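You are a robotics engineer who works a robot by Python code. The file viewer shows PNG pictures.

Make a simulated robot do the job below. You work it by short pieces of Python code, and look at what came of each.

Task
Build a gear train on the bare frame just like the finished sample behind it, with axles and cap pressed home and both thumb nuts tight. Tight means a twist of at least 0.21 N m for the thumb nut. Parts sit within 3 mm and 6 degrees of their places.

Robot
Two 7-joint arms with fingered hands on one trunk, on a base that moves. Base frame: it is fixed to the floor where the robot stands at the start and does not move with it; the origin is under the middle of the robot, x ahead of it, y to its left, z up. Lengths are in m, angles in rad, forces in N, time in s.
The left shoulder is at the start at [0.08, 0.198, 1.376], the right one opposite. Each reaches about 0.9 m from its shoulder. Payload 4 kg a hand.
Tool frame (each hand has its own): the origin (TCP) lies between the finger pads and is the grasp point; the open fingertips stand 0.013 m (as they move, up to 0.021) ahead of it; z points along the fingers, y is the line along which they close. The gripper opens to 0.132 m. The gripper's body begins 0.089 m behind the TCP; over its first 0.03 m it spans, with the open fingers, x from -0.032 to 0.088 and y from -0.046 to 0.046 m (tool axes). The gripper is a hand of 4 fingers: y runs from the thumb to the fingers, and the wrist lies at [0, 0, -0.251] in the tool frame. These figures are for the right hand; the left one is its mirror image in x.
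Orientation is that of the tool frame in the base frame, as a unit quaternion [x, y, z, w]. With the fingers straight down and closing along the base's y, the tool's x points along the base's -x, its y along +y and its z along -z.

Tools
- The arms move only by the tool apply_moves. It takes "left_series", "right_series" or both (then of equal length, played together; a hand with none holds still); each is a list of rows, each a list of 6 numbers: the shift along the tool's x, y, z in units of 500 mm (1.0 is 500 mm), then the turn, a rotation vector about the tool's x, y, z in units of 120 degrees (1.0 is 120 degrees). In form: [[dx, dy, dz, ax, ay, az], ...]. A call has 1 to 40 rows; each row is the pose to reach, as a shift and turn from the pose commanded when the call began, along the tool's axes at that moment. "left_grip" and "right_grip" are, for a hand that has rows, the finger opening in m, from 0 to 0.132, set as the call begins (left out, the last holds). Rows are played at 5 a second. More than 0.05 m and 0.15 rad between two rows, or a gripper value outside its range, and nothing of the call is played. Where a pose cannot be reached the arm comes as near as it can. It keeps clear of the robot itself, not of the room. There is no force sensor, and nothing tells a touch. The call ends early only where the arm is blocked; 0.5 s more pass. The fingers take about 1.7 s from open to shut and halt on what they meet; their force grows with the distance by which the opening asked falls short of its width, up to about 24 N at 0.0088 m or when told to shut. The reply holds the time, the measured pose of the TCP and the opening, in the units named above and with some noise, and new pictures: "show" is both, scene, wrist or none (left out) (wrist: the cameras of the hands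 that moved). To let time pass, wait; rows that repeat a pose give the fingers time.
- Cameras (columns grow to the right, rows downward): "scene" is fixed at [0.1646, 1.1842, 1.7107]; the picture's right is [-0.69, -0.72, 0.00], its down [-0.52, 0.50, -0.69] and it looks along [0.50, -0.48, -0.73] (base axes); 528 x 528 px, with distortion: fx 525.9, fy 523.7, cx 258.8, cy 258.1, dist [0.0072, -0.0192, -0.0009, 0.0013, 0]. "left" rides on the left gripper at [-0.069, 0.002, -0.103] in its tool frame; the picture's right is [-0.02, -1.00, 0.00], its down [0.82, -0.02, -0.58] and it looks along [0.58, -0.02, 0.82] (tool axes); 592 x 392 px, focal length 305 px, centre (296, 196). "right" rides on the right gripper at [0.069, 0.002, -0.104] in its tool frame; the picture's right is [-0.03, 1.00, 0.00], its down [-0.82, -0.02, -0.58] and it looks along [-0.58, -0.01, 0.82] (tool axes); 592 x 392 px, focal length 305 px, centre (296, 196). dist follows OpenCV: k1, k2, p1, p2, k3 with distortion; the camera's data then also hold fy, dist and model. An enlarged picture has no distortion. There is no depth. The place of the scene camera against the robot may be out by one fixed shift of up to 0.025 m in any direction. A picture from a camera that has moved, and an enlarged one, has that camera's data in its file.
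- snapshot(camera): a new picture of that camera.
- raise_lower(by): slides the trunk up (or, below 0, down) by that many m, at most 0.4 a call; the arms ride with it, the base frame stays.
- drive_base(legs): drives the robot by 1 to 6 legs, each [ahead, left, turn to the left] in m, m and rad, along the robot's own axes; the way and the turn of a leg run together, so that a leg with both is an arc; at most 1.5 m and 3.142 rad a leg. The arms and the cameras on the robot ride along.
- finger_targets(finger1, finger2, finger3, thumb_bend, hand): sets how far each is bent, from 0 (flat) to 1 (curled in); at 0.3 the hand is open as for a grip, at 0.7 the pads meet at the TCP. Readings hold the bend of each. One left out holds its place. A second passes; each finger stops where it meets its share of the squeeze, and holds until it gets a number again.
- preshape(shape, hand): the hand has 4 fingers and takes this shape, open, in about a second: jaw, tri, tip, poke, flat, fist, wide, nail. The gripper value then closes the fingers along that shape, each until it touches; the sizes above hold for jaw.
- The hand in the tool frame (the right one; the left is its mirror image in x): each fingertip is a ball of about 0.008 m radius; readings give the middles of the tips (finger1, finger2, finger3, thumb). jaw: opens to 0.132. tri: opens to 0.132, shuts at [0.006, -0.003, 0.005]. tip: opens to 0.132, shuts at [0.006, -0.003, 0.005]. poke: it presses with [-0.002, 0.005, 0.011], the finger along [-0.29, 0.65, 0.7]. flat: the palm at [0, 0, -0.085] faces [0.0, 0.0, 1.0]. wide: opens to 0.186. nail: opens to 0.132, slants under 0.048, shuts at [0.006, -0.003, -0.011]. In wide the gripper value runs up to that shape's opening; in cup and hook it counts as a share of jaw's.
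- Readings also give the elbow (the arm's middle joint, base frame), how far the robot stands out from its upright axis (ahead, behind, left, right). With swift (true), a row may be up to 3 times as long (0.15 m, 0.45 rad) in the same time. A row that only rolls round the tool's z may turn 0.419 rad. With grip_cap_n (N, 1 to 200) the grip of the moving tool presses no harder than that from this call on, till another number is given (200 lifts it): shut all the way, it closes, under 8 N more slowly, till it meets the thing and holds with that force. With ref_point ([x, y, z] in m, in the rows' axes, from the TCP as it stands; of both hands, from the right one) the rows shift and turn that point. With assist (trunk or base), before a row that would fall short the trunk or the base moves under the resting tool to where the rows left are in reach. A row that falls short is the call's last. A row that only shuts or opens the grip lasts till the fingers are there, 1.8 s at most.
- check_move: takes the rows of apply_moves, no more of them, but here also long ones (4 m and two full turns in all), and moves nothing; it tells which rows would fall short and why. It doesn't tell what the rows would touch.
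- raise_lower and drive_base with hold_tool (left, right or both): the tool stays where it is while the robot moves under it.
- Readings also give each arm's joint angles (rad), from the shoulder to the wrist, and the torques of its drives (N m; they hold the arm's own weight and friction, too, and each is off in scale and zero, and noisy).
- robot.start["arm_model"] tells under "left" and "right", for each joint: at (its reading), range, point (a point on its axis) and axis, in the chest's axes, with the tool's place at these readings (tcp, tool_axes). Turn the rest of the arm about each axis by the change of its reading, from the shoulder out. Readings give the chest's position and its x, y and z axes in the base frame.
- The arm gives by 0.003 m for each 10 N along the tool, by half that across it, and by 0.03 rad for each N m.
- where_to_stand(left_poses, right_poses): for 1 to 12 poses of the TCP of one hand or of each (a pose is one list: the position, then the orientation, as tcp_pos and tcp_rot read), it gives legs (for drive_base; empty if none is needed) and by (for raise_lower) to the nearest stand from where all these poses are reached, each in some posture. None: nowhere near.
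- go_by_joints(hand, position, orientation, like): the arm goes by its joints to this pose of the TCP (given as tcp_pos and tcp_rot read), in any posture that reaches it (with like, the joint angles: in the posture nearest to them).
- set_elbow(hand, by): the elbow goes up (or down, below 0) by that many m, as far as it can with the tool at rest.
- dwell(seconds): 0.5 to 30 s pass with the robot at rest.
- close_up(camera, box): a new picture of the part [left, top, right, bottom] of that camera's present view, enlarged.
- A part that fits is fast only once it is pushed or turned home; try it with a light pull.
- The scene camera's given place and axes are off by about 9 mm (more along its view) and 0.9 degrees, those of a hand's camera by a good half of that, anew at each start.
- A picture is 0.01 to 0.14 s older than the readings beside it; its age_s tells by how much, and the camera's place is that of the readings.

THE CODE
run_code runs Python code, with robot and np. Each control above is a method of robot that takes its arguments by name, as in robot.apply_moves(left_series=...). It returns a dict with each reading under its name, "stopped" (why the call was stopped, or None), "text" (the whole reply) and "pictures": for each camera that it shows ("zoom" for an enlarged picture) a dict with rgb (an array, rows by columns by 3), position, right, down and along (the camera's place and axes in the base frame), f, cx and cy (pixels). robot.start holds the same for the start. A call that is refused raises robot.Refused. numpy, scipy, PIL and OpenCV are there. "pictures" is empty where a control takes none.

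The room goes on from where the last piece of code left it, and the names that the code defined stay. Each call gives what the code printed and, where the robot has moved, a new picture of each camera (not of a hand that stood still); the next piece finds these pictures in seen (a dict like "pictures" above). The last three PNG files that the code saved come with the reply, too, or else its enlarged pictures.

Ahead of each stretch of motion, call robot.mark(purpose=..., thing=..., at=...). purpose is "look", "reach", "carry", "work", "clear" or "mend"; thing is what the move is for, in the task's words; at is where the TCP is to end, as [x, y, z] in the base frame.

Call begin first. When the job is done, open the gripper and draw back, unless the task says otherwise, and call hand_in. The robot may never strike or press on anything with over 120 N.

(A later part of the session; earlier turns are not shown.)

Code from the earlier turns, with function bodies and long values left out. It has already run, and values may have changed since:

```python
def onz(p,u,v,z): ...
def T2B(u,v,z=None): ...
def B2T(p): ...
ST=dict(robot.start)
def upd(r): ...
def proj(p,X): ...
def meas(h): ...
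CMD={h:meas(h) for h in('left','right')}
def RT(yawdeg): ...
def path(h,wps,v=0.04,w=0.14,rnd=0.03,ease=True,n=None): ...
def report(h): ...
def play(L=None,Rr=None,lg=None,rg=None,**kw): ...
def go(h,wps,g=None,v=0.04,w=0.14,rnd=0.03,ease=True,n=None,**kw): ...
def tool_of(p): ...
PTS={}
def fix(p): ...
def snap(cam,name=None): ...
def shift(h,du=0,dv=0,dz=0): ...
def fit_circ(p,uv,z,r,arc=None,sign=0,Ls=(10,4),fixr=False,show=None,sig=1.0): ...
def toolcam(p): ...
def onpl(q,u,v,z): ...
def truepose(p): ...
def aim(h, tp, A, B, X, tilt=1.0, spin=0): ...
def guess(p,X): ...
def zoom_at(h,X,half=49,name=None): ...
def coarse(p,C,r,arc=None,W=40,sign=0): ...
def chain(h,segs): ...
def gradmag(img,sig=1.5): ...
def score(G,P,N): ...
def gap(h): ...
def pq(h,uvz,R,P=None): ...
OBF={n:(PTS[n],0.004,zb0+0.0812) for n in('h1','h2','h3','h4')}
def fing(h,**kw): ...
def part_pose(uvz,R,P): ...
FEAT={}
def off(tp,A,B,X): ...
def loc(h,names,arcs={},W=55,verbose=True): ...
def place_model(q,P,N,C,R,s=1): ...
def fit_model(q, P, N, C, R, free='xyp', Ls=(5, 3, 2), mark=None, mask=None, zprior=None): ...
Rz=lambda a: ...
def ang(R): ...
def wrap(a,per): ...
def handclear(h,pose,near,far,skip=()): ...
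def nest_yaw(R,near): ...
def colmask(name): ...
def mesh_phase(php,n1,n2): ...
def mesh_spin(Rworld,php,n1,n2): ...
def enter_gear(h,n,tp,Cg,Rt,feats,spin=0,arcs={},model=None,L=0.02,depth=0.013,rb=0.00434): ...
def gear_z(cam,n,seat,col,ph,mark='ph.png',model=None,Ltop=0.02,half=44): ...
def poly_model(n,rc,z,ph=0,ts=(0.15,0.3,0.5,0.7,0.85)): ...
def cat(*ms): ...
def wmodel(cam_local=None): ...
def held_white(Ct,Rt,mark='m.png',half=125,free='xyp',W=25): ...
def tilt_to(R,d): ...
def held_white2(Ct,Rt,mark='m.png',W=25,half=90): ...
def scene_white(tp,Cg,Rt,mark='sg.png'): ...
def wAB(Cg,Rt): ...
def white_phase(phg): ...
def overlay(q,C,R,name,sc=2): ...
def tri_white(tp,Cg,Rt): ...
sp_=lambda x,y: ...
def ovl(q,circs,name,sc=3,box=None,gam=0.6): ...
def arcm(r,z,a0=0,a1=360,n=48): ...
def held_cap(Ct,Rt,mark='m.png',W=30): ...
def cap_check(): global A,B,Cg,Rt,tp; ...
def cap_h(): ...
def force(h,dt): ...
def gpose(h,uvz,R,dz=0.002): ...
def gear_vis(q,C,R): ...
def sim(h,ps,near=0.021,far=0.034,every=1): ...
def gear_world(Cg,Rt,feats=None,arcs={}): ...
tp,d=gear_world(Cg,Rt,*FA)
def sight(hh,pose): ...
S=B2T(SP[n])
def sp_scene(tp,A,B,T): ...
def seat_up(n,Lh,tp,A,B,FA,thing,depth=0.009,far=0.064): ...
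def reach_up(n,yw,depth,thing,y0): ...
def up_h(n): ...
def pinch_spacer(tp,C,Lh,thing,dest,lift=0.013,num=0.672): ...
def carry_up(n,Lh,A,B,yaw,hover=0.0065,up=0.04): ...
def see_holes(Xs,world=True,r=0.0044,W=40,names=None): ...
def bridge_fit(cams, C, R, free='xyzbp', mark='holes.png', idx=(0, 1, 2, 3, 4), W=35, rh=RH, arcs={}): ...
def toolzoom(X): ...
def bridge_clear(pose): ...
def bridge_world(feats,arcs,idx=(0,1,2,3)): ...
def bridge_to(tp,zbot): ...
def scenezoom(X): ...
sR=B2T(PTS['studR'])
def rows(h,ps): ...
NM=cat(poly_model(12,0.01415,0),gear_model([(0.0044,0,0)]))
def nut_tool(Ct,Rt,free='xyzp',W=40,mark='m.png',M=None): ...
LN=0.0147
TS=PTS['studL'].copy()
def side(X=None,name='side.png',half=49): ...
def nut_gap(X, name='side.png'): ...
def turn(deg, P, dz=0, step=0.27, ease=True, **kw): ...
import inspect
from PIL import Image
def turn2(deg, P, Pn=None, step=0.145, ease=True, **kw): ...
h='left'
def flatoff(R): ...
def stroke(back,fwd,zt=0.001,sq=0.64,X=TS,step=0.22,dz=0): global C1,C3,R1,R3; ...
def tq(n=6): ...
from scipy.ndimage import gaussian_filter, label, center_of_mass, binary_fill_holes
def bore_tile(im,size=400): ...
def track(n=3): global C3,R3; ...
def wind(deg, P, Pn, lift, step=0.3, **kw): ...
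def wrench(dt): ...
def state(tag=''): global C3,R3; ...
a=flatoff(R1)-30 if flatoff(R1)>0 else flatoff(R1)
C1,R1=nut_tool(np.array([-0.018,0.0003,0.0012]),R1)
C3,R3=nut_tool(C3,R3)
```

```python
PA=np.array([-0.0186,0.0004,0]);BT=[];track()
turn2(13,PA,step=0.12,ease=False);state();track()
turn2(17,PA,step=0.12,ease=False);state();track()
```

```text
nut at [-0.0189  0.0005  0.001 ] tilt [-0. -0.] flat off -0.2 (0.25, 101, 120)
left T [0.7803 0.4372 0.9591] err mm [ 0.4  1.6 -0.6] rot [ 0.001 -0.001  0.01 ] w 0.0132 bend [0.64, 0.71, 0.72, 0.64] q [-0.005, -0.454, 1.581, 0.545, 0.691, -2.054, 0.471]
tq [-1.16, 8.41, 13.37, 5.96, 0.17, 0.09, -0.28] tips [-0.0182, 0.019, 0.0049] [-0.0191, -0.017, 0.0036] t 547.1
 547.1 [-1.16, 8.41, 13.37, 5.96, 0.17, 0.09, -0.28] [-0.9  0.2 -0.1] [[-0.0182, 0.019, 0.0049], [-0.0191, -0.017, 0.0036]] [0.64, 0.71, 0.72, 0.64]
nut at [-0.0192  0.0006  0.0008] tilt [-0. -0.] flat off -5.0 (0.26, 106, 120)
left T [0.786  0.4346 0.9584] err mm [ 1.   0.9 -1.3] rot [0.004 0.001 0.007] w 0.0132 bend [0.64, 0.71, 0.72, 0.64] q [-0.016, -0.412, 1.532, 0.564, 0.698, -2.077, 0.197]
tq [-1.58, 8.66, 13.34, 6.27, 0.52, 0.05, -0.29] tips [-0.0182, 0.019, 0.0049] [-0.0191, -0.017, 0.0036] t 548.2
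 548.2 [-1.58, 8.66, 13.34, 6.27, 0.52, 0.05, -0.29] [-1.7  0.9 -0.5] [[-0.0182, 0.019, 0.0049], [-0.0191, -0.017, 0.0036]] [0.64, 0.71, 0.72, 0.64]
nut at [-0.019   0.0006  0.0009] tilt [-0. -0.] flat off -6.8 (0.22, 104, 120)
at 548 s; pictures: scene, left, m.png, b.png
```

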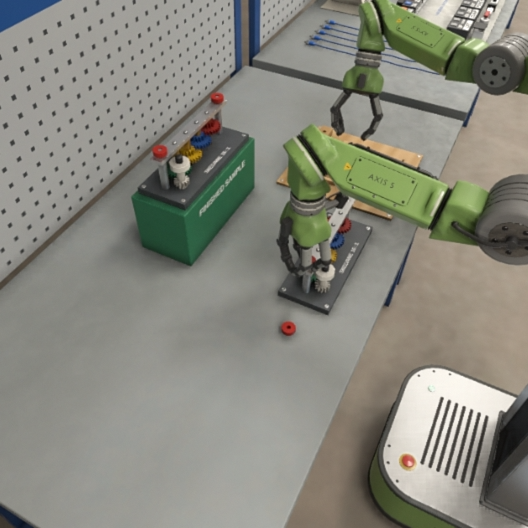

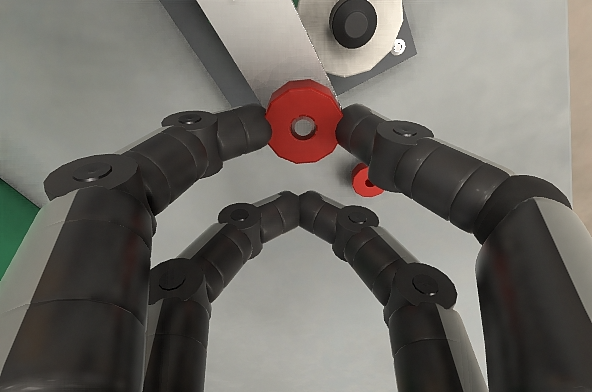

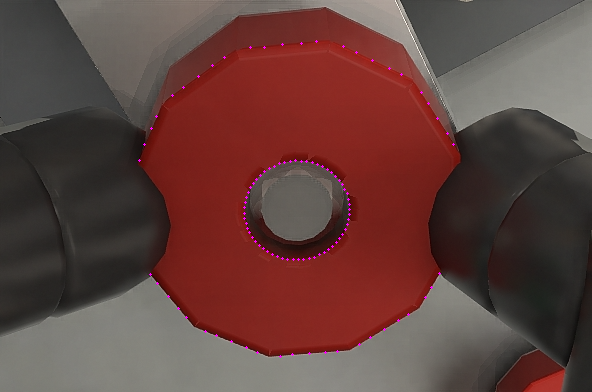

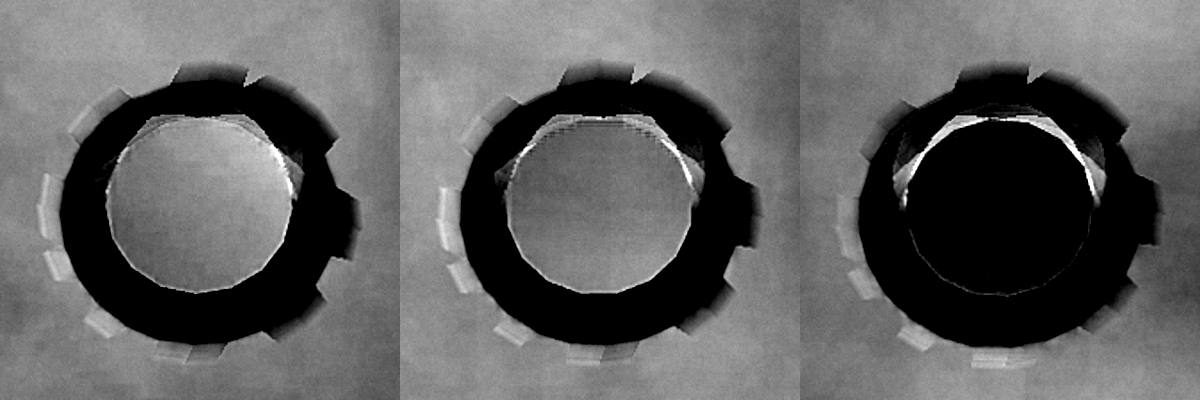

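```python
turn2(30,PA,step=0.12,ease=False);state();track()
```

```text
left T [0.7979 0.4314 0.9586] err mm [ 5.9  4.4 -1.1] rot [ 0.002 -0.004  0.01 ] w 0.0126 bend [0.64, 0.71, 0.72, 0.64] q [-0.026, -0.363, 1.459, 0.62, 0.717, -2.107, -0.295]
tq [-3.05, 5.81, 10.22, 3.6, 1.85, -1.28, -0.45] tips [-0.0186, 0.0181, 0.0052] [-0.0186, -0.0146, 0.0041] t 549.7
 549.7 [-3.05, 5.81, 10.22, 3.6, 1.85, -1.28, -0.45] [-8.6  1.1  1.1] [[-0.0186, 0.0181, 0.0052], [-0.0186, -0.0146, 0.0041]] [0.64, 0.71, 0.72, 0.64]
nut at [-0.0229  0.0006  0.001 ] tilt [-0. -0.] flat off 3.4 (0.66, 47, 120)
at 550 s; pictures: scene, left, m.png, b.png
```

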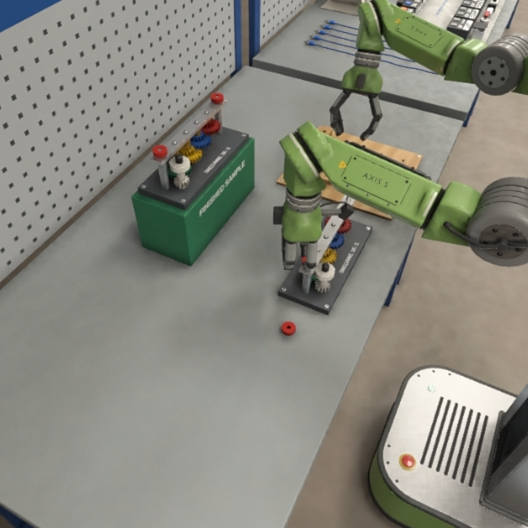

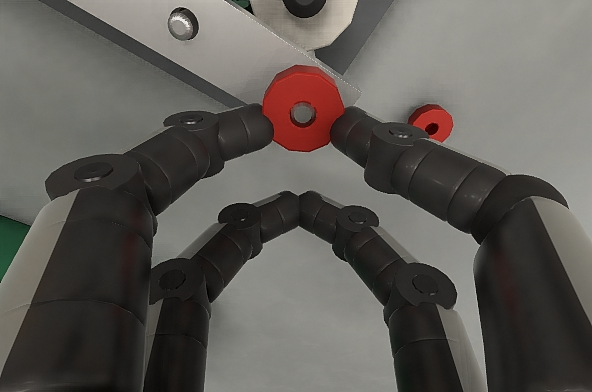

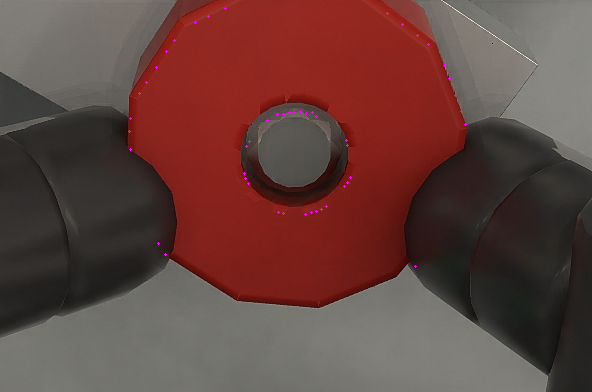

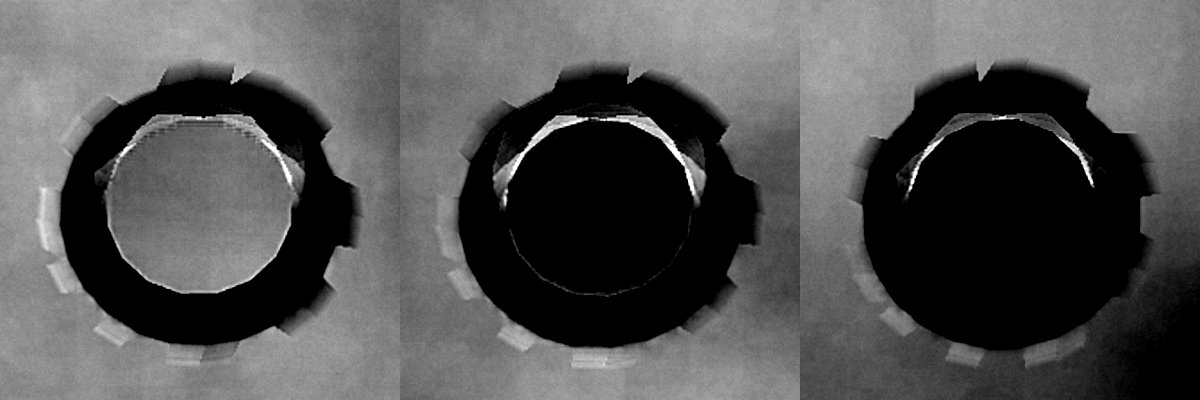

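```python
side(TS)
C3,R3=nut_tool(np.array([-0.0255,0.0008,0.001]),R3)
z=zoom_at('left',TS+T2B(0.01,-0.015,-0.012)-T2B(0,0,0),60);Image.fromarray(z['rgb']).resize((1184,784),Image.BICUBIC).save('z.png')
```

```text
nut at [-0.0236  0.0009  0.0013] tilt [-0. -0.] flat off 4.0 (0.26, 105, 120)
at 550 s; pictures: side.png, m.png, z.png
```

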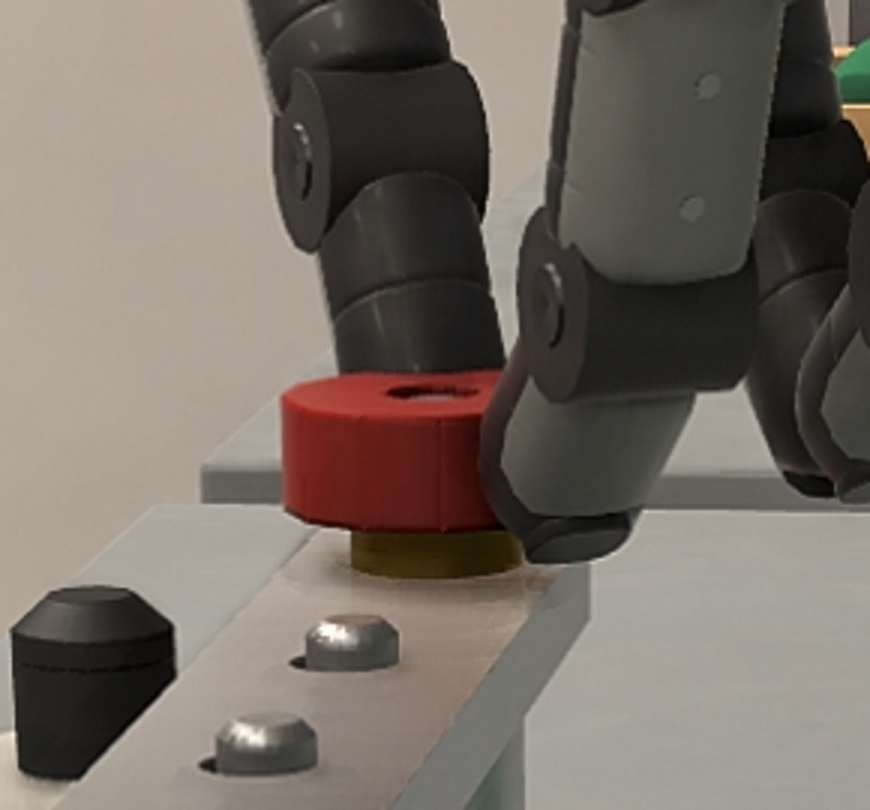

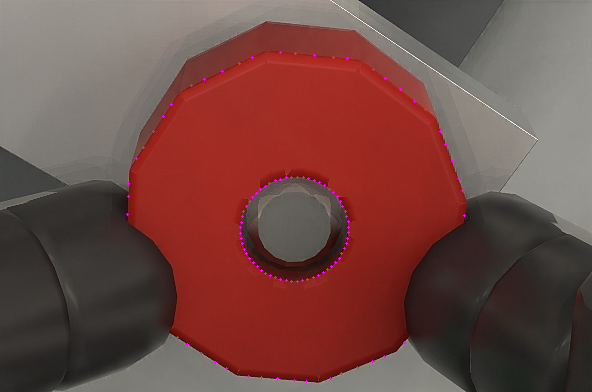

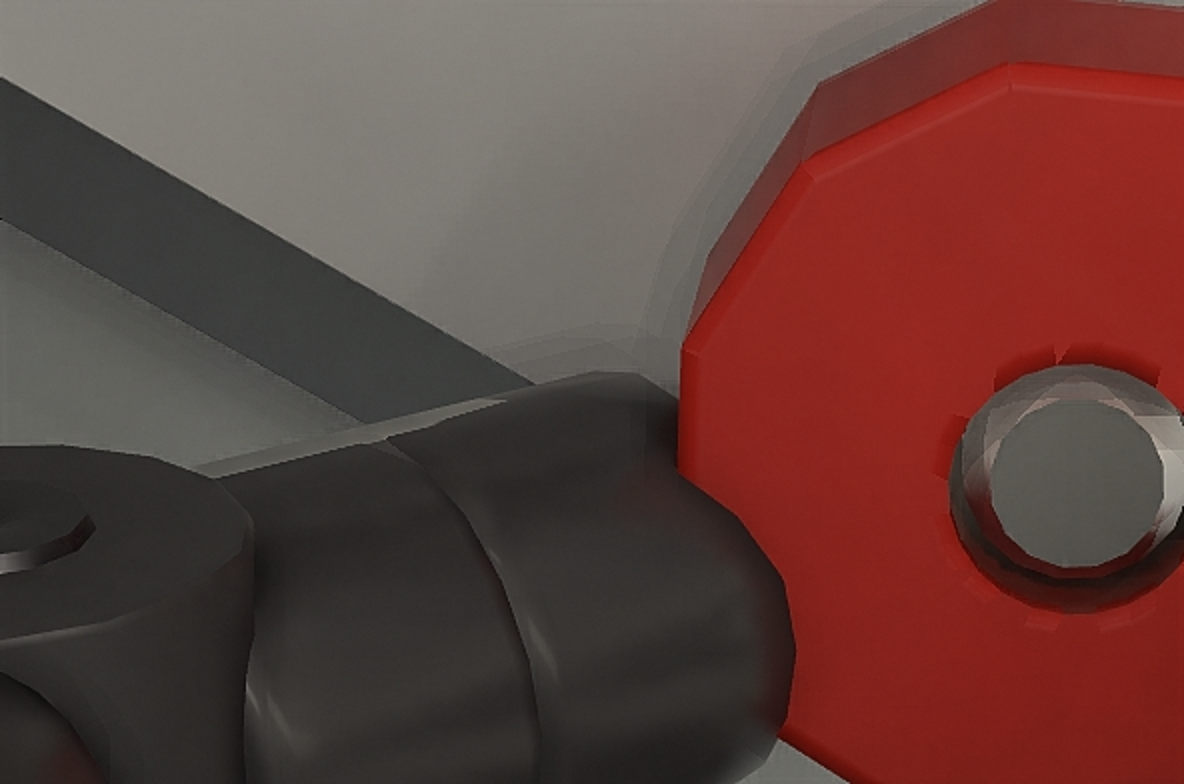

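```python
import linecache
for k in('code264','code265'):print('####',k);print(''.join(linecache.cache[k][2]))
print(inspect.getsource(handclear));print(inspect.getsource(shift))
print({k:(B2T(v[0]).round(4),v[1:]) for k,v in OBF.items()})
print({k:B2T(v).round(4) for k,v in PTS.items()})
print(FEAT.keys())
```

```text
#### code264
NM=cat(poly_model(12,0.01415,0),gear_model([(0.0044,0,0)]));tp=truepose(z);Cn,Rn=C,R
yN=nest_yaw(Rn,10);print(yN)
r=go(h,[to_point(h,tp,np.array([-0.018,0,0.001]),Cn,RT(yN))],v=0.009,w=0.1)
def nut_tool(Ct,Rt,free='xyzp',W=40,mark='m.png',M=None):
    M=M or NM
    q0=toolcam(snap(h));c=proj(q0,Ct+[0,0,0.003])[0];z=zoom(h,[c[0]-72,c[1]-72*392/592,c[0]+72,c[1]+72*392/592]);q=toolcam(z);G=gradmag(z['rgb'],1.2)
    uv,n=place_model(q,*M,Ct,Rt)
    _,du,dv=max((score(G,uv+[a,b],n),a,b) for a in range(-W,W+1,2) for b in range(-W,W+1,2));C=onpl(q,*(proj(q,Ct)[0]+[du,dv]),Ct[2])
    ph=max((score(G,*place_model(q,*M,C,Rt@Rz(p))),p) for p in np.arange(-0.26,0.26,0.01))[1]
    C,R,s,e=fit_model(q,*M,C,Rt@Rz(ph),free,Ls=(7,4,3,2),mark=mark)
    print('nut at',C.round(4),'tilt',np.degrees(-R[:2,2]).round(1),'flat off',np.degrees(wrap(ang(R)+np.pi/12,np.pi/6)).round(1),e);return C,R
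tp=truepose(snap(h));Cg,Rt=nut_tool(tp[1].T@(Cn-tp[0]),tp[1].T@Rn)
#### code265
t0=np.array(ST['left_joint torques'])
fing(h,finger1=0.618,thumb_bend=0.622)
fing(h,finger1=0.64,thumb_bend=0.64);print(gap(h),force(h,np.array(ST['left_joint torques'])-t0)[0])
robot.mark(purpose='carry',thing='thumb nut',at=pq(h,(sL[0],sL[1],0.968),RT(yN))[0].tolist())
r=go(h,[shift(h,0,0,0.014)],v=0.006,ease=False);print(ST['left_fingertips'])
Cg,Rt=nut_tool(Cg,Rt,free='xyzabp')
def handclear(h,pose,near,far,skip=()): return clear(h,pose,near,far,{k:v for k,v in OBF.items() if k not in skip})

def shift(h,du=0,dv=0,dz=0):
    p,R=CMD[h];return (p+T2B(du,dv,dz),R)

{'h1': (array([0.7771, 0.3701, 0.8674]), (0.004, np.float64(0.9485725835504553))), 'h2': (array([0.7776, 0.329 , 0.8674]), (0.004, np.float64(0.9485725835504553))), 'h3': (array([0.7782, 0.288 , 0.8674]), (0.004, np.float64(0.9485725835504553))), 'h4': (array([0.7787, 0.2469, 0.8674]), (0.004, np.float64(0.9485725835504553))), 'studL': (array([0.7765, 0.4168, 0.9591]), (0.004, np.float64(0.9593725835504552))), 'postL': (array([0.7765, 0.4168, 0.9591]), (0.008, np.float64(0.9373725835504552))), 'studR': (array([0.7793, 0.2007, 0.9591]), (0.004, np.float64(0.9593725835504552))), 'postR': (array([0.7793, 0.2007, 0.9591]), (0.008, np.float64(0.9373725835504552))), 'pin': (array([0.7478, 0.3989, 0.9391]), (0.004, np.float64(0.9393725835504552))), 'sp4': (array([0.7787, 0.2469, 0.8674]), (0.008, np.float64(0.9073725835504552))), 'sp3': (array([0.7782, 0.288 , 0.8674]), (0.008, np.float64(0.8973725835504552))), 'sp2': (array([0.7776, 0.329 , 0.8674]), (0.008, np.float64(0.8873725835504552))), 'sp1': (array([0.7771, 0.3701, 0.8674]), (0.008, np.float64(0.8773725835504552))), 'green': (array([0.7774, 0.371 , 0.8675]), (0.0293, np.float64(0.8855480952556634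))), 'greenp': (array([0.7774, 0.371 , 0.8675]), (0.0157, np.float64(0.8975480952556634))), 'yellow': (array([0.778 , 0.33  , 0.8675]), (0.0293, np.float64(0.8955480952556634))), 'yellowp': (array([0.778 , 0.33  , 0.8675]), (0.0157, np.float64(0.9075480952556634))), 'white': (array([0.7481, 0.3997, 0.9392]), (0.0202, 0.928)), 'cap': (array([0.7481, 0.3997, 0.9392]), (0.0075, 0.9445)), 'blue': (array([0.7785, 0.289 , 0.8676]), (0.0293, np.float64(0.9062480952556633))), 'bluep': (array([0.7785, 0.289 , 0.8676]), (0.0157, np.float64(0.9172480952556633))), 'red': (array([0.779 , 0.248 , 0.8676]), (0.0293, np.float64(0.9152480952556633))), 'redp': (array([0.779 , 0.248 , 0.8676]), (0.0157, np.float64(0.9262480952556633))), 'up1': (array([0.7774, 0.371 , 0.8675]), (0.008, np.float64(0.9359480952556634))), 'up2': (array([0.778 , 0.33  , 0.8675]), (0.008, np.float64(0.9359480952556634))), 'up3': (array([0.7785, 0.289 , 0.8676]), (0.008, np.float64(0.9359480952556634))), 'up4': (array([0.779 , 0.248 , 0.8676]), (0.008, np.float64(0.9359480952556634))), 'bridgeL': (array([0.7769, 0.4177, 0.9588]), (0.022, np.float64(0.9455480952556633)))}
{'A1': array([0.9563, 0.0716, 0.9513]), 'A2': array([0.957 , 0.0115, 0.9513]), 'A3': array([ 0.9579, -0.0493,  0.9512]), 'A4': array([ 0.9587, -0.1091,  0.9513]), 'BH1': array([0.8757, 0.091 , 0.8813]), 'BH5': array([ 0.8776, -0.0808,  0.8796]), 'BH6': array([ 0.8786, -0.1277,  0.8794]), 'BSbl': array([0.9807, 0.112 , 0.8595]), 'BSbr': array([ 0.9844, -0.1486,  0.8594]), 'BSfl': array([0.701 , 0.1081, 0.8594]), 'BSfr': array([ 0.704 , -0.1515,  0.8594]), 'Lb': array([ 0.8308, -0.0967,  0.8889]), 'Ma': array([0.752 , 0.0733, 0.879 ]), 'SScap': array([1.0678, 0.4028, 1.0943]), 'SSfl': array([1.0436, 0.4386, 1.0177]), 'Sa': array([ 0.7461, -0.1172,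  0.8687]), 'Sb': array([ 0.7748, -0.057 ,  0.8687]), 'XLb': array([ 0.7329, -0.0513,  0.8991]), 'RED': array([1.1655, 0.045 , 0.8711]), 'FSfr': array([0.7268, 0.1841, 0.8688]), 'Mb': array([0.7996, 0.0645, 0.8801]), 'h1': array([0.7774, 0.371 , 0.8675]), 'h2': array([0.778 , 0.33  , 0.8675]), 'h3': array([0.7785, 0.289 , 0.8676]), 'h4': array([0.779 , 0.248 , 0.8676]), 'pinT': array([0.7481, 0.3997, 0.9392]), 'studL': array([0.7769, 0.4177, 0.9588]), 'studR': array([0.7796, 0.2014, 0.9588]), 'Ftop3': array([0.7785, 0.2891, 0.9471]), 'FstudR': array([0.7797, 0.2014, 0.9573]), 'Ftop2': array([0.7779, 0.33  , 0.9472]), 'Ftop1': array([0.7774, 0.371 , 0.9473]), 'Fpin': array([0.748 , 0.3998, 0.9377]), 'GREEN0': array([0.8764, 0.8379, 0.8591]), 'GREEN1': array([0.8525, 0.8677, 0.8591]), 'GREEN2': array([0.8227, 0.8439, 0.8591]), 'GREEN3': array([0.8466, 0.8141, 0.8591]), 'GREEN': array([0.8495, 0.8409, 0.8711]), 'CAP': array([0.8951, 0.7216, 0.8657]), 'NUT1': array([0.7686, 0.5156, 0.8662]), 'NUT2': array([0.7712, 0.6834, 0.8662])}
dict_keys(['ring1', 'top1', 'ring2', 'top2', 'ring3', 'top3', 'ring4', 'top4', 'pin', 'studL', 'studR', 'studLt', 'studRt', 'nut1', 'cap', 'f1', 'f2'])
at 550 s; pictures: none, as the robot has not moved
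```

```python
def nut_world(X,half=49):
    z=zoom_at(h,X-[0,0,0.004],half=half);q=fix(z);uv=coarse(z,X,0.0044,None,45);C=onz(q,*uv,X[2]);G=gradmag(z['rgb'],1.2)
    uv,n=place_model(q,*NM,X,np.eye(3))
    b=max((score(G,place_model(q,*NM,X,Rz(ph))[0]+[a,c],place_model(q,*NM,X,Rz(ph))[1]),a,c,ph) for a in range(-40,41,3) for c in range(-40,41,3) for ph in (0,0.17,0.35))
    C=onz(q,*(proj(q,X)[0]+b[1:3]),X[2])
    ph=max((score(G,*place_model(q,*NM,C,Rz(p))),p) for p in np.arange(0,np.pi/6,0.02))[1]
    C,R,s,e=fit_model(q,*NM,C,Rz(ph),'xyp',Ls=(5,3,2),mark='m.png');print(B2T(C),np.degrees(ang(R)),e);return C,R,z
Cn,Rn,z=nut_world(PTS['NUT1'])
yN=nest_yaw(Rn,-3);print('yaw',yN)
n1=B2T(PTS['NUT1']);y0=np.degrees(wrap(ang(CMD[h][1])-ang(RT(0)),2*np.pi));print('now',y0)
p,R=CMD[h]
ps=[CMD[h]]*2+path(h,[(p+[0,0,0.018],RT(y0+10)),pq(h,(0.772,0.495,0.972),RT(-75)),pq(h,(n1[0],n1[1],0.886),RT(yN))],v=0.02,w=0.145,rnd=0.03)
print(len(ps),robot.check_move(left_series=rows(h,ps))['text'][:200])
print([handclear(h,p_,0.029,0.029) for p_ in ps[3::2]])
sim(h,ps,0.029,0.029,every=4)
```

```text
[0.768  0.5157 0.8662] 4.499334594516291 (0.25, 78, 120)
yaw 0.29933459451627975
now -149.98604165209827
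23 every row is in reach
left fingertips at the last pose, as now bent (base frame): [[0.55, 0.757, 0.887], [0.52, 0.734, 0.888], [0.523, 0.726, 0.887], [0.562, 0.727, 0.888]]
[(np.float64(16.0), 'studL'), (np.float64(14.7), 'studL'), (np.float64(21.0), 'bridgeL'), (np.float64(34.6), 'bridgeL'), (np.float64(44.3), 'bridgeL'), (np.float64(41.6), 'bridgeL'), (np.float64(32.3), 'bridgeL'), (np.float64(22.8), 'bridgeL'), (np.float64(14.5), 'bridgeL'), (np.float64(13.7), 'bridgeL')]
[0.792 0.427 0.96 ] 0.0 [-0.03 -0.36  1.46  0.62  0.72 -2.11 -0.3 ] 183
[0.788 0.441 0.977] 0.0 [ 0.   -0.4   1.55  0.58  0.74 -2.14 -0.03] 180
[0.778 0.477 0.977] 0.0 [ 0.09 -0.47  1.63  0.54  0.72 -2.1   0.41] 187
[0.767 0.508 0.967] 0.0 [ 0.17 -0.5   1.66  0.52  0.69 -2.05  0.85] 200
[0.759 0.514 0.936] 0.0 [ 0.19 -0.53  1.64  0.46  0.62 -1.92  1.31] 193
[0.752 0.515 0.9  ] 0.0 [ 0.2  -0.53  1.6   0.41  0.56 -1.79  1.79] 192
at 550 s; pictures: scene, m.png
```

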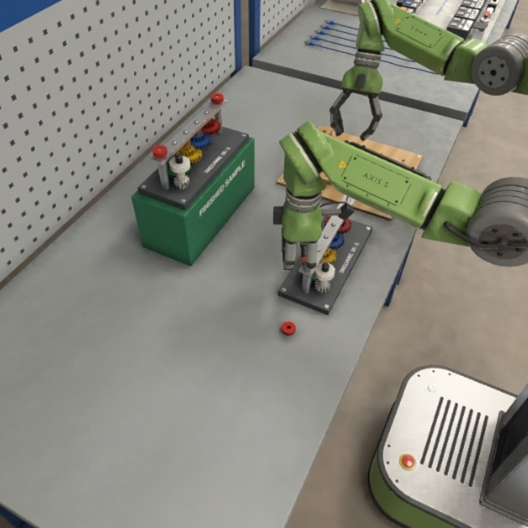

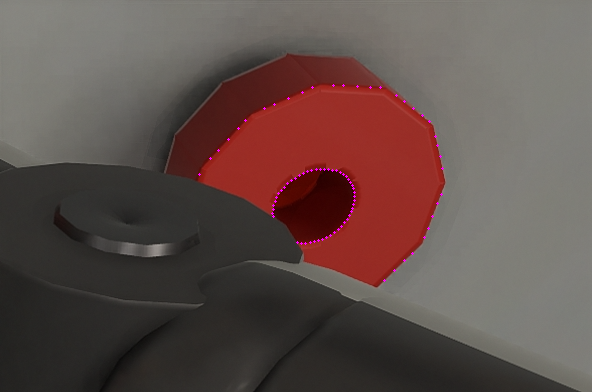

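```python
robot.mark(purpose='clear',thing='thumb nut',at=[float(x) for x in CMD[h][0]])
play(L=[CMD[h]],lg=0.042);print(ST['left_fingertips'])
CL,RL=nut_tool(np.array([-0.018,0.0005,0.001]),R3);PSI_L=(flatoff(RL),CMD[h][1].copy())
assert gap(h)>0.05
robot.mark(purpose='reach',thing='thumb nut',at=[float(x) for x in pq(h,(n1[0],n1[1],0.8627),RT(yN))[0]])
play(L=ps[2:]);print(ST['left_fingertips'])
Cn,Rn,z=nut_world(PTS['NUT1'],60);print(nest_yaw(Rn,0))
```

```text
left T [0.7928 0.4276 0.9596] err mm [ 0.8  0.6 -0.1] rot [ 0.001 -0.002  0.003] w 0.0433 bend [0.57, 0.58, 0.57, 0.56] q [-0.028, -0.365, 1.459, 0.614, 0.724, -2.114, -0.298]
[[-0.0175, 0.0299, 0.005], [0.0183, 0.0281, 0.004], [0.0181, -0.0293, 0.0053], [-0.0188, -0.0289, 0.0056]]
nut at [-0.0173  0.0013  0.002 ] tilt [-0. -0.] flat off 2.6 (0.24, 115, 120)
left T [0.7502 0.5164 0.8923] err mm [-0.5  0.9  1.3] rot [0.003 0.007 0.001] w 0.0432 bend [0.57, 0.58, 0.57, 0.57] q [0.201, -0.524, 1.625, 0.339, 0.527, -1.731, 1.901]
[[-0.0183, 0.0288, 0.0047], [0.0183, 0.0281, 0.004], [0.0181, -0.0293, 0.0053], [-0.0188, -0.0289, 0.0056]]
[0.7689 0.5128 0.8662] 3.23924138696363 (0.26, 116, 120)
-0.9607586130363891
at 556 s; pictures: scene, left, m.png
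```

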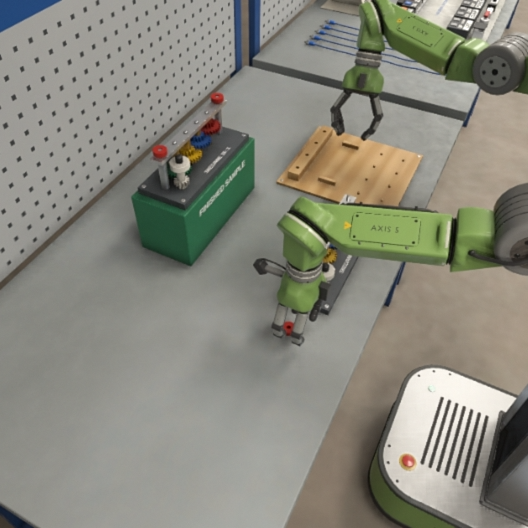

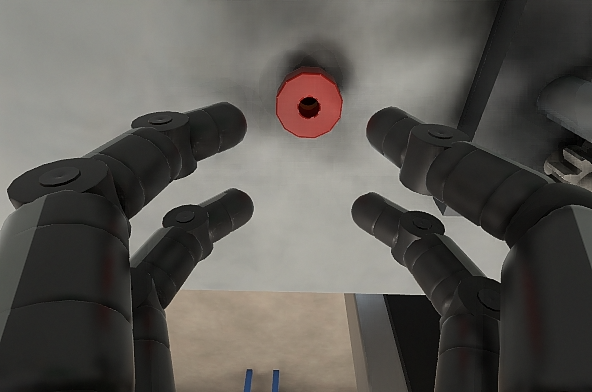

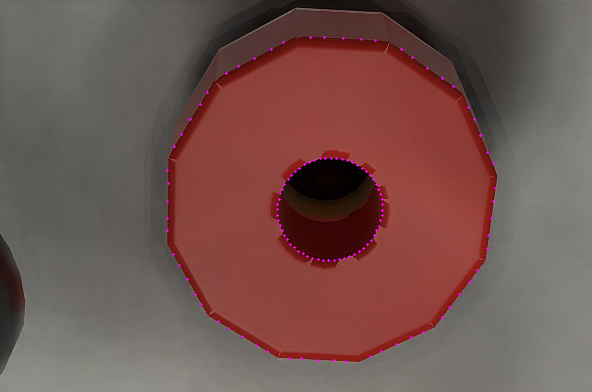

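```python
tp=truepose(z);Cg,Rt=nut_tool(tp[1].T@(Cn-tp[0]),tp[1].T@Rn)
p,R=CMD[h];R2=R@Rz(np.radians(flatoff(Rt)));Pt=np.array([-0.018,0.0003,0.0013])
go(h,[(p+R@Cg-R2@Pt,R2)],v=0.009,w=0.1)
Cg,Rt=nut_tool(Pt,Rt);t0=np.array(ST['left_joint torques'])
assert abs(Cg[0]+0.018)<0.0015 and abs(Cg[1])<0.002 and abs(Cg[2]-0.0013)<0.0017
fing(h,finger1=0.618,thumb_bend=0.622)
fing(h,finger1=0.64,thumb_bend=0.64);print(gap(h),force(h,np.array(ST['left_joint torques'])-t0)[0])
robot.mark(purpose='carry',thing='thumb nut',at=pq(h,(sR[0],sR[1],0.968),RT(0))[0].tolist())
r=go(h,[shift(h,0,0,0.014)],v=0.006,ease=False);print(ST['left_fingertips'])
Cg,Rt=nut_tool(Cg,Rt,free='xyzabp')
```

```text
nut at [-0.0176 -0.0022  0.0262] tilt [-0.2 -0.3] flat off 1.4 (0.27, 118, 120)
left T [0.7509 0.5139 0.8664] err mm [0.6 0.4 0.3] rot [-0.002  0.002  0.002] w 0.0432 bend [0.57, 0.58, 0.57, 0.57] q [0.201, -0.483, 1.545, 0.33, 0.506, -1.669, 1.85]
nut at [-0.018   0.0004  0.0012] tilt [-0.2 -0.3] flat off -0.0 (0.28, 105, 120)
left tips [[-0.018, 0.0228, 0.0053], [0.0183, 0.0281, 0.004], [0.0181, -0.0293, 0.0053], [-0.0188, -0.0209, 0.005]] [0.61, 0.58, 0.57, 0.61] 557.9
left tips [[-0.0178, 0.0194, 0.0068], [0.0183, 0.0281, 0.004], [0.0181, -0.0293, 0.0053], [-0.0181, -0.0194, 0.0059]] [0.63, 0.58, 0.57, 0.64] 559.2
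0.0388 [-1.5  0.1 -0.9]
left T [0.7511 0.5149 0.8813] err mm [0.9 1.4 1.2] rot [-0.002  0.002  0.004] w 0.022 bend [0.63, 0.58, 0.57, 0.64] q [0.201, -0.51, 1.593, 0.335, 0.522, -1.705, 1.868]
[[-0.0178, 0.0194, 0.0068], [0.0183, 0.0281, 0.004], [0.0181, -0.0293, 0.0053], [-0.0181, -0.0194, 0.0059]]
nut at [-0.0173 -0.0005  0.0019] tilt [ 0.3 -0.1] flat off 3.1 (0.25, 99, 120)
at 560 s; pictures: scene, left, m.png
```

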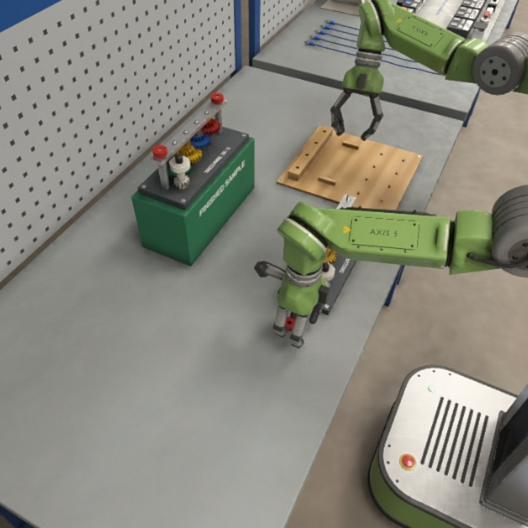

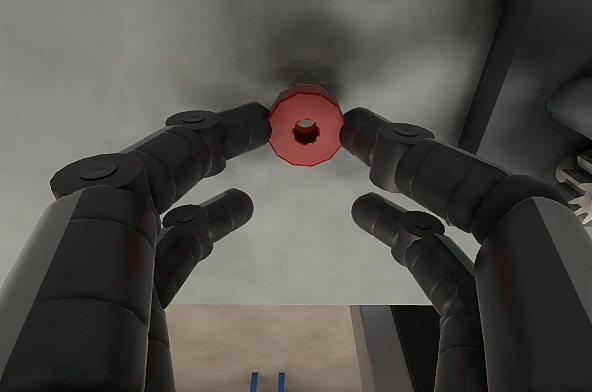

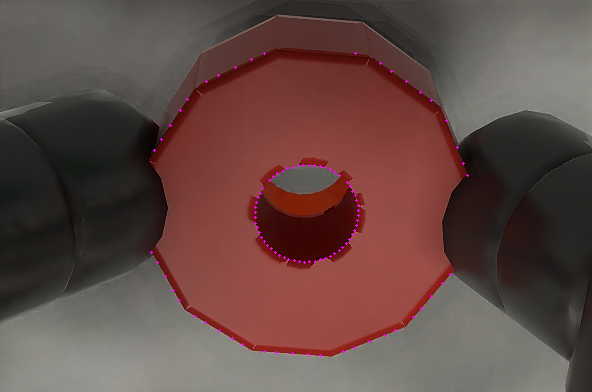

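```python
A,B=Cg,Cg-LN*Rt[:,2];R1=RT(5)
ps=path(h,[part_pose([n1[0]+0.003,n1[1],0.982],R1,B),part_pose([sR[0],sR[1],0.982],R1,B),part_pose([sR[0],sR[1],0.964],R1,B)],v=0.03,rnd=0.025)
t=robot.check_move(left_series=rows(h,ps))['text'];print(len(ps),t[:100].split('\n')[0])
OBF['nutL']=(PTS['studL'].copy(),0.0145,0.9605)
print([handclear(h,p_,0.019,0.029,skip=('studR',)) for p_ in ps[::2]])
assert 'every row' in t and min(handclear(h,p_,0.019,0.029,skip=('studR',))[0] for p_ in ps)>8
r=play(L=ps)
if r['stopped']:CMD[h]=meas(h)
Cg,Rt=nut_tool(Cg,Rt,free='xyzabp');A,B=Cg,Cg-LN*Rt[:,2]
TS=PTS['studR'].copy()
p=snap(h);print({k:guess(p,FEAT[k][0]).round().tolist() for k in('top2','top3','top4')})
side(TS+[0,0,0.006],half=70);
```

```text
17 every row is in reach
[(np.float64(15.9), 'bridgeL'), (np.float64(30.7), 'bridgeL'), (np.float64(50.1), 'nutL'), (np.float64(25.1), 'nutL'), (np.float64(25.1), 'nutL'), (np.float64(38.5), 'h2'), (np.float64(37.1), 'h3'), (np.float64(37.1), 'h4'), (np.float64(26.9), 'h4')]
left T [0.7624 0.2013 0.9804] err mm [-0.   0.9 -0.2] rot [ 0.005  0.005 -0.003] w 0.022 bend [0.63, 0.58, 0.57, 0.64] q [-0.56, -0.169, 1.485, 0.361, 0.696, -2.072, 2.909]
nut at [-0.0175 -0.0005  0.0019] tilt [ 0.4 -0.2] flat off 3.8 (0.25, 94, 120)
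{'top2': [-5.0, 71.0], 'top3': [97.0, 81.0], 'top4': [195.0, 91.0]}
at 564 s; pictures: scene, left, m.png, side.png
```

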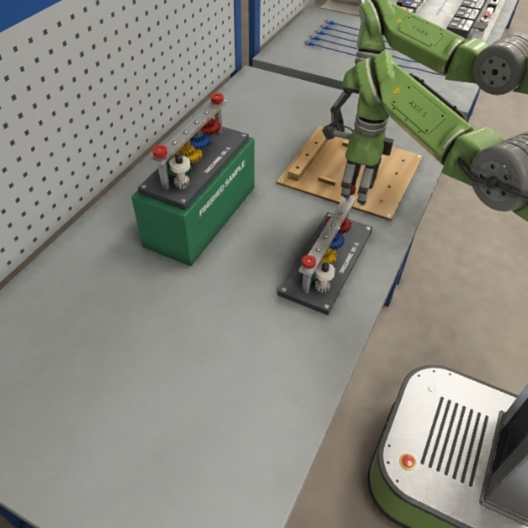

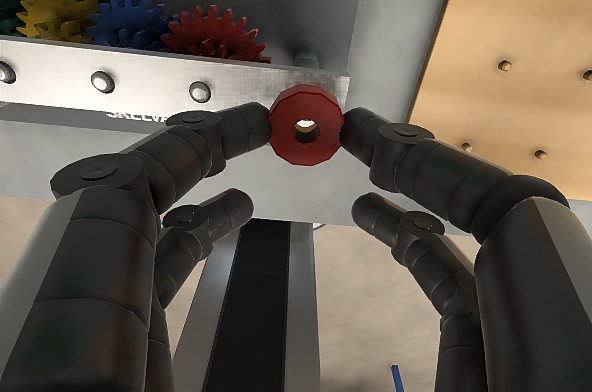

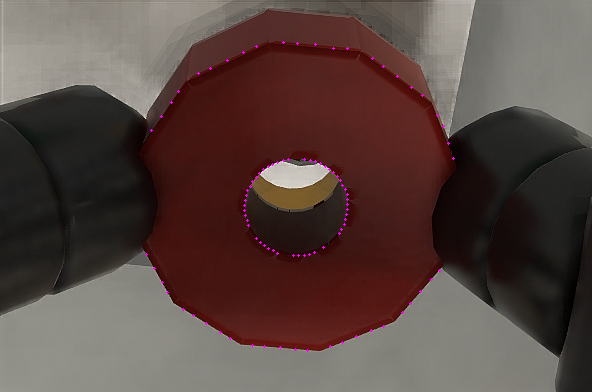

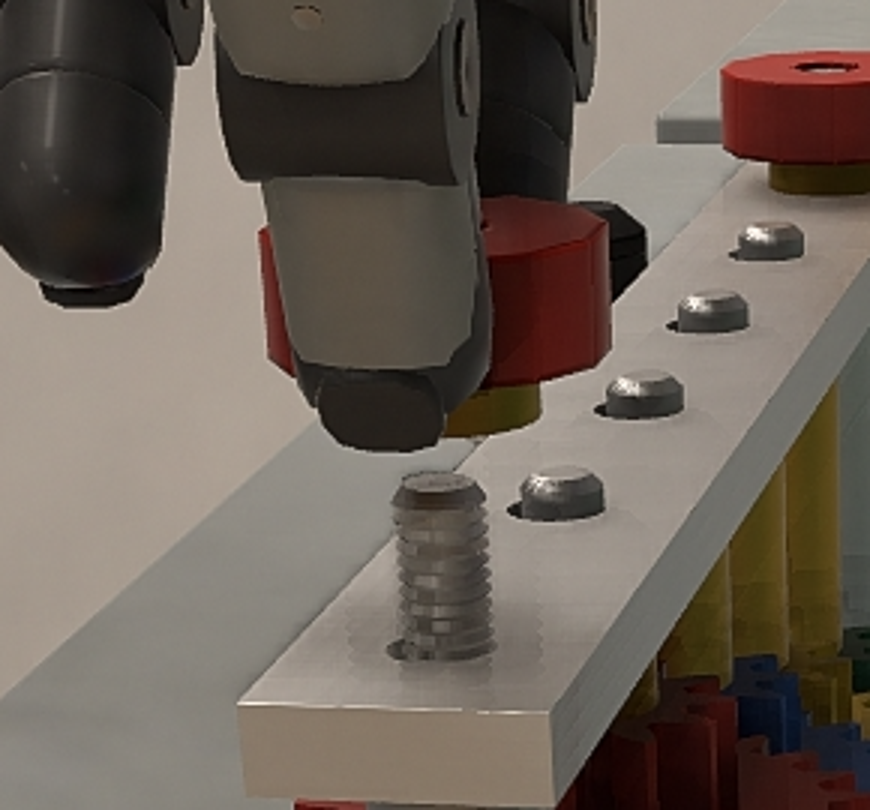

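```python
FA=(['top3','top4'],{})
tp=loc(h,*FA,W=40);off(tp,A,B,TS)
```

```text
top3 r 3.99 res 0.018 
top4 r 4.1 res 0.057 DROPPED
(array([-0. ,  1.3,  0.5,  0.3,  0. , -0.1]), array([-0.1, -0. ]))
B-X [0.3 0.9 5.3] A-X [ 0.5  0.9 20. ]
at 564 s; pictures: loc.png
```

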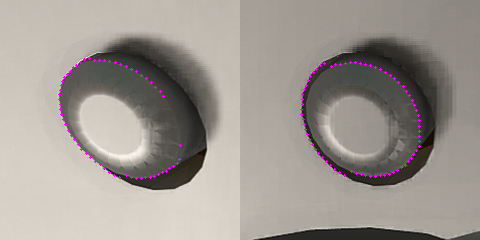

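```python
print(FEAT['top4'],FEAT['top3'],FEAT['f2'])
out=[];ims=[]
for k in('h4','h3'):
    X=PTS[k]+[0,0,0.0812];z=zoom_at(h,X);q=toolcam(z);im=np.ascontiguousarray(z['rgb']).copy()
    g=gaussian_filter(z['rgb'].astype(float).mean(2),1.0);c=guess(z,X)
    yy,xx=np.mgrid[:392,:592];m=(np.hypot(xx-c[0],yy-c[1])<60)
    dark=m&(g<0.6*np.median(g[m]))
    lab,n=label(binary_fill_holes(dark)&~dark);i=np.argmax(np.bincount(lab.ravel())[1:])+1;cy,cx=center_of_mass(lab==i)
    o=fit_circ(z,np.array([cx,cy]),X[2],0.0024,None,sign=0,Ls=(5,3),show=im)
    tt,RR=tool_of(z);zt=(RR.T@(X-tt))[2]
    P=onpl(q,*o[0],zt);out.append(P);print(k,o[1],o[3],P.round(4));ims.append(im[int(cy)-80:int(cy)+80,int(cx)-80:int(cx)+80])
Image.fromarray(np.hstack(ims)).resize((960,480),Image.BICUBIC).save('loc.png')
d=(out[0]-out[1]);print('spacing',np.linalg.norm(d))
k=np.linalg.norm((TS-PTS['h4'])[:2])/np.linalg.norm((PTS['h4']-PTS['h3'])[:2])
S=out[0]+d*k;print('stud in tool',S.round(4),'nut bottom',B.round(4))
```

```text
(array([0.6541, 0.4904, 0.9473]), 0.004, 0) (array([0.6402, 0.5289, 0.9473]), 0.004, 0) (array([0.6262, 0.5675, 0.9487]), 0.0025, 0)
Traceback (most recent call last):
  File "code321", line 8, in <module>
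    lab,n=label(binary_fill_holes(dark)&~dark);i=np.argmax(np.bincount(lab.ravel())[1:])+1;cy,cx=center_of_mass(lab==i)
                                                 ~~~~~~~~~^^^^^^^^^^^^^^^^^^^^^^^^^^^^^^
ValueError: attempt to get argmax of an empty sequence
at 564 s; pictures: 2016_zoom.png
```

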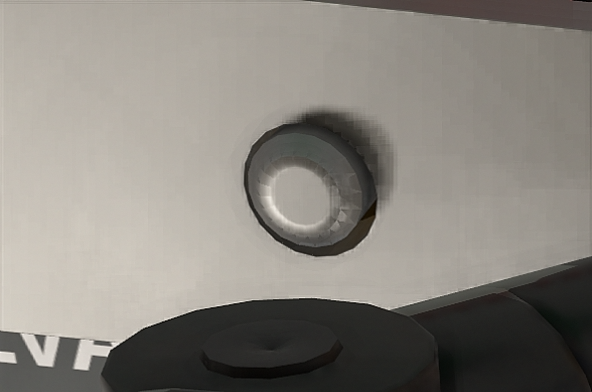

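```python
t0=np.array(ST['left_joint torques'])
ps=chain(h,[([aim(h,tp,A,B,TS+[0,0,0.0015],tilt=0)],dict(v=0.0025,ease=False)),([aim(h,tp,A,B,TS+[0,0,-0.0045],tilt=0)],dict(v=0.002,ease=False))])
r=play(L=ps);print(force(h,np.array(ST['left_joint torques'])-t0)[0])
Cg,Rt=nut_tool(Cg,Rt,free='xyzabp');A,B=Cg,Cg-LN*Rt[:,2];side(TS,half=70);
```

```text
left T [0.7629 0.1991 0.9711] err mm [ 0.8 -0.4  0.3] rot [ 0.003  0.003 -0.003] w 0.022 bend [0.63, 0.58, 0.57, 0.64] q [-0.564, -0.166, 1.461, 0.365, 0.681, -2.044, 2.896]
[-2.9 -0.1  1.1]
nut at [-0.0174 -0.0005  0.0021] tilt [ 0.8 -0.3] flat off 3.6 (0.27, 88, 120)
at 565 s; pictures: scene, left, m.png, side.png
```

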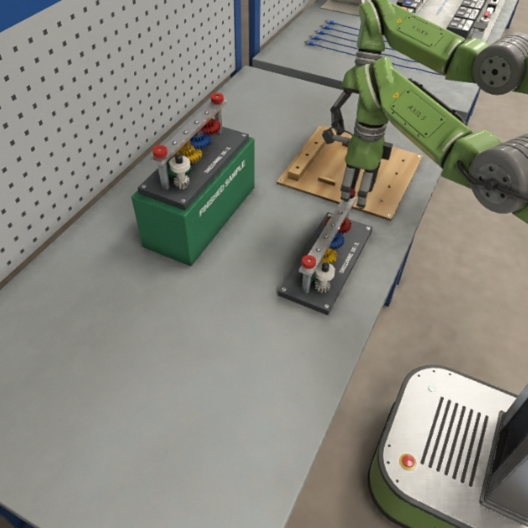

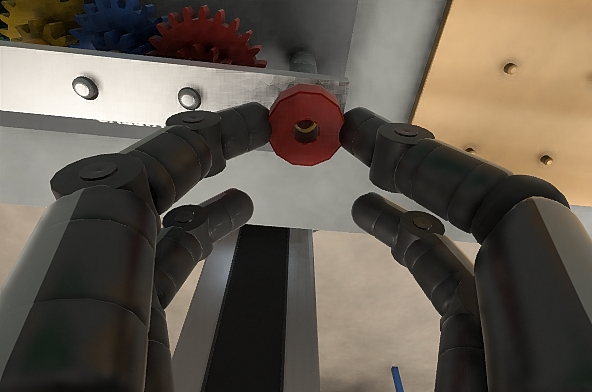

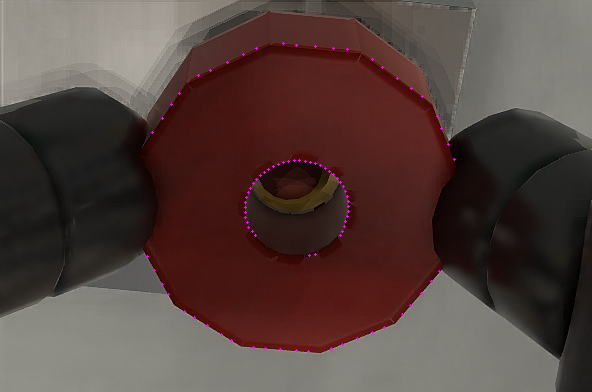

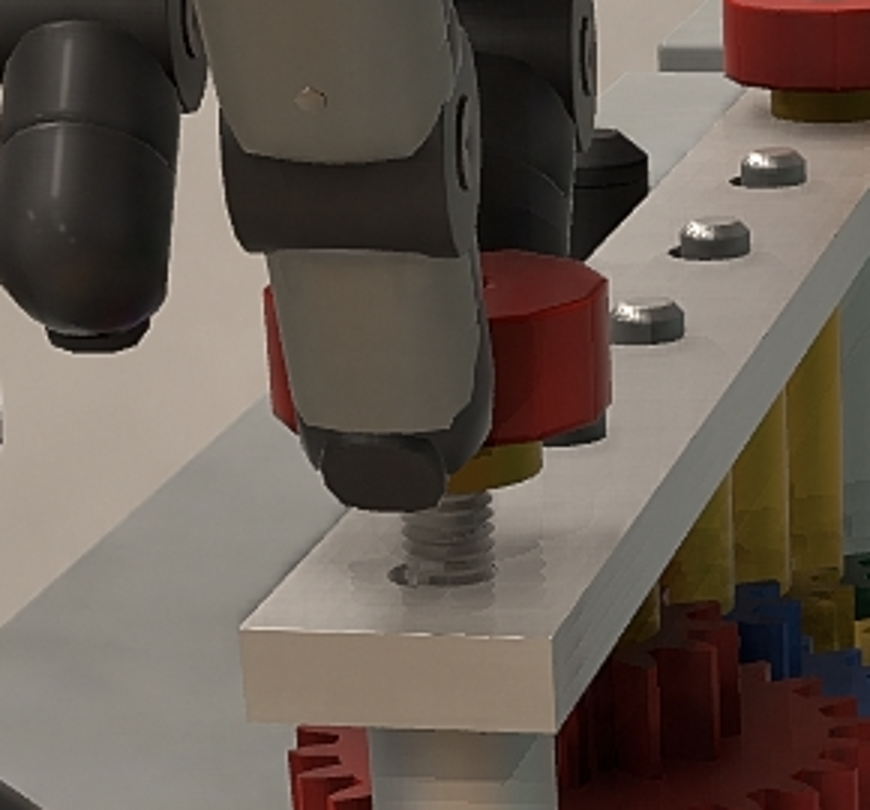

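```python
t0=np.array(ST['left_joint torques'])
r=go(h,[shift(h,0,0,-0.0062)],v=0.0016,ease=False);print(force(h,np.array(ST['left_joint torques'])-t0)[0],ST['left_fingertips'])
fing(h,finger2=0.41,finger3=0.41)
Cg,Rt=nut_tool(Cg,Rt,free='xyzabp');A,B=Cg,Cg-LN*Rt[:,2];side(TS,half=70);
rw=[[0,0,0,0,0,float(x/120)] for x in np.linspace(0,310,21)[1:]]
print(robot.check_move(left_series=rw,ref_point=[float(Cg[0]),float(Cg[1]),0.])['text'][:300]);print(ST["left joints allow a turn about the tool's z of"])
```

```text
left T [0.761  0.2004 0.9662] err mm [-1.1  0.9  1.6] rot [ 0.002  0.002 -0.003] w 0.022 bend [0.63, 0.58, 0.57, 0.64] q [-0.562, -0.166, 1.449, 0.368, 0.674, -2.028, 2.885]
[ 5.3 -0.9 -3.8] [[-0.0178, 0.0194, 0.0068], [0.0183, 0.0281, 0.004], [0.0181, -0.0293, 0.0053], [-0.0181, -0.0194, 0.0059]]
left tips [[-0.0177, 0.0196, 0.0045], [0.018, 0.056, 0.0053], [0.0173, -0.0548, 0.0048], [-0.0176, -0.0177, 0.0052]] [0.63, 0.41, 0.41, 0.63] 567.7
nut at [-0.0164 -0.0002  0.001 ] tilt [-0.2 -0.5] flat off 4.9 (0.27, 96, 120)
every row is in reach
left fingertips at the last pose, as now bent (base frame): [[0.651, 0.453, 0.96], [0.606, 0.428, 0.96], [0.713, 0.398, 0.96], [0.687, 0.443, 0.96]]
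[6.283, -0.175]
at 568 s; pictures: scene, left, m.png, side.png
```

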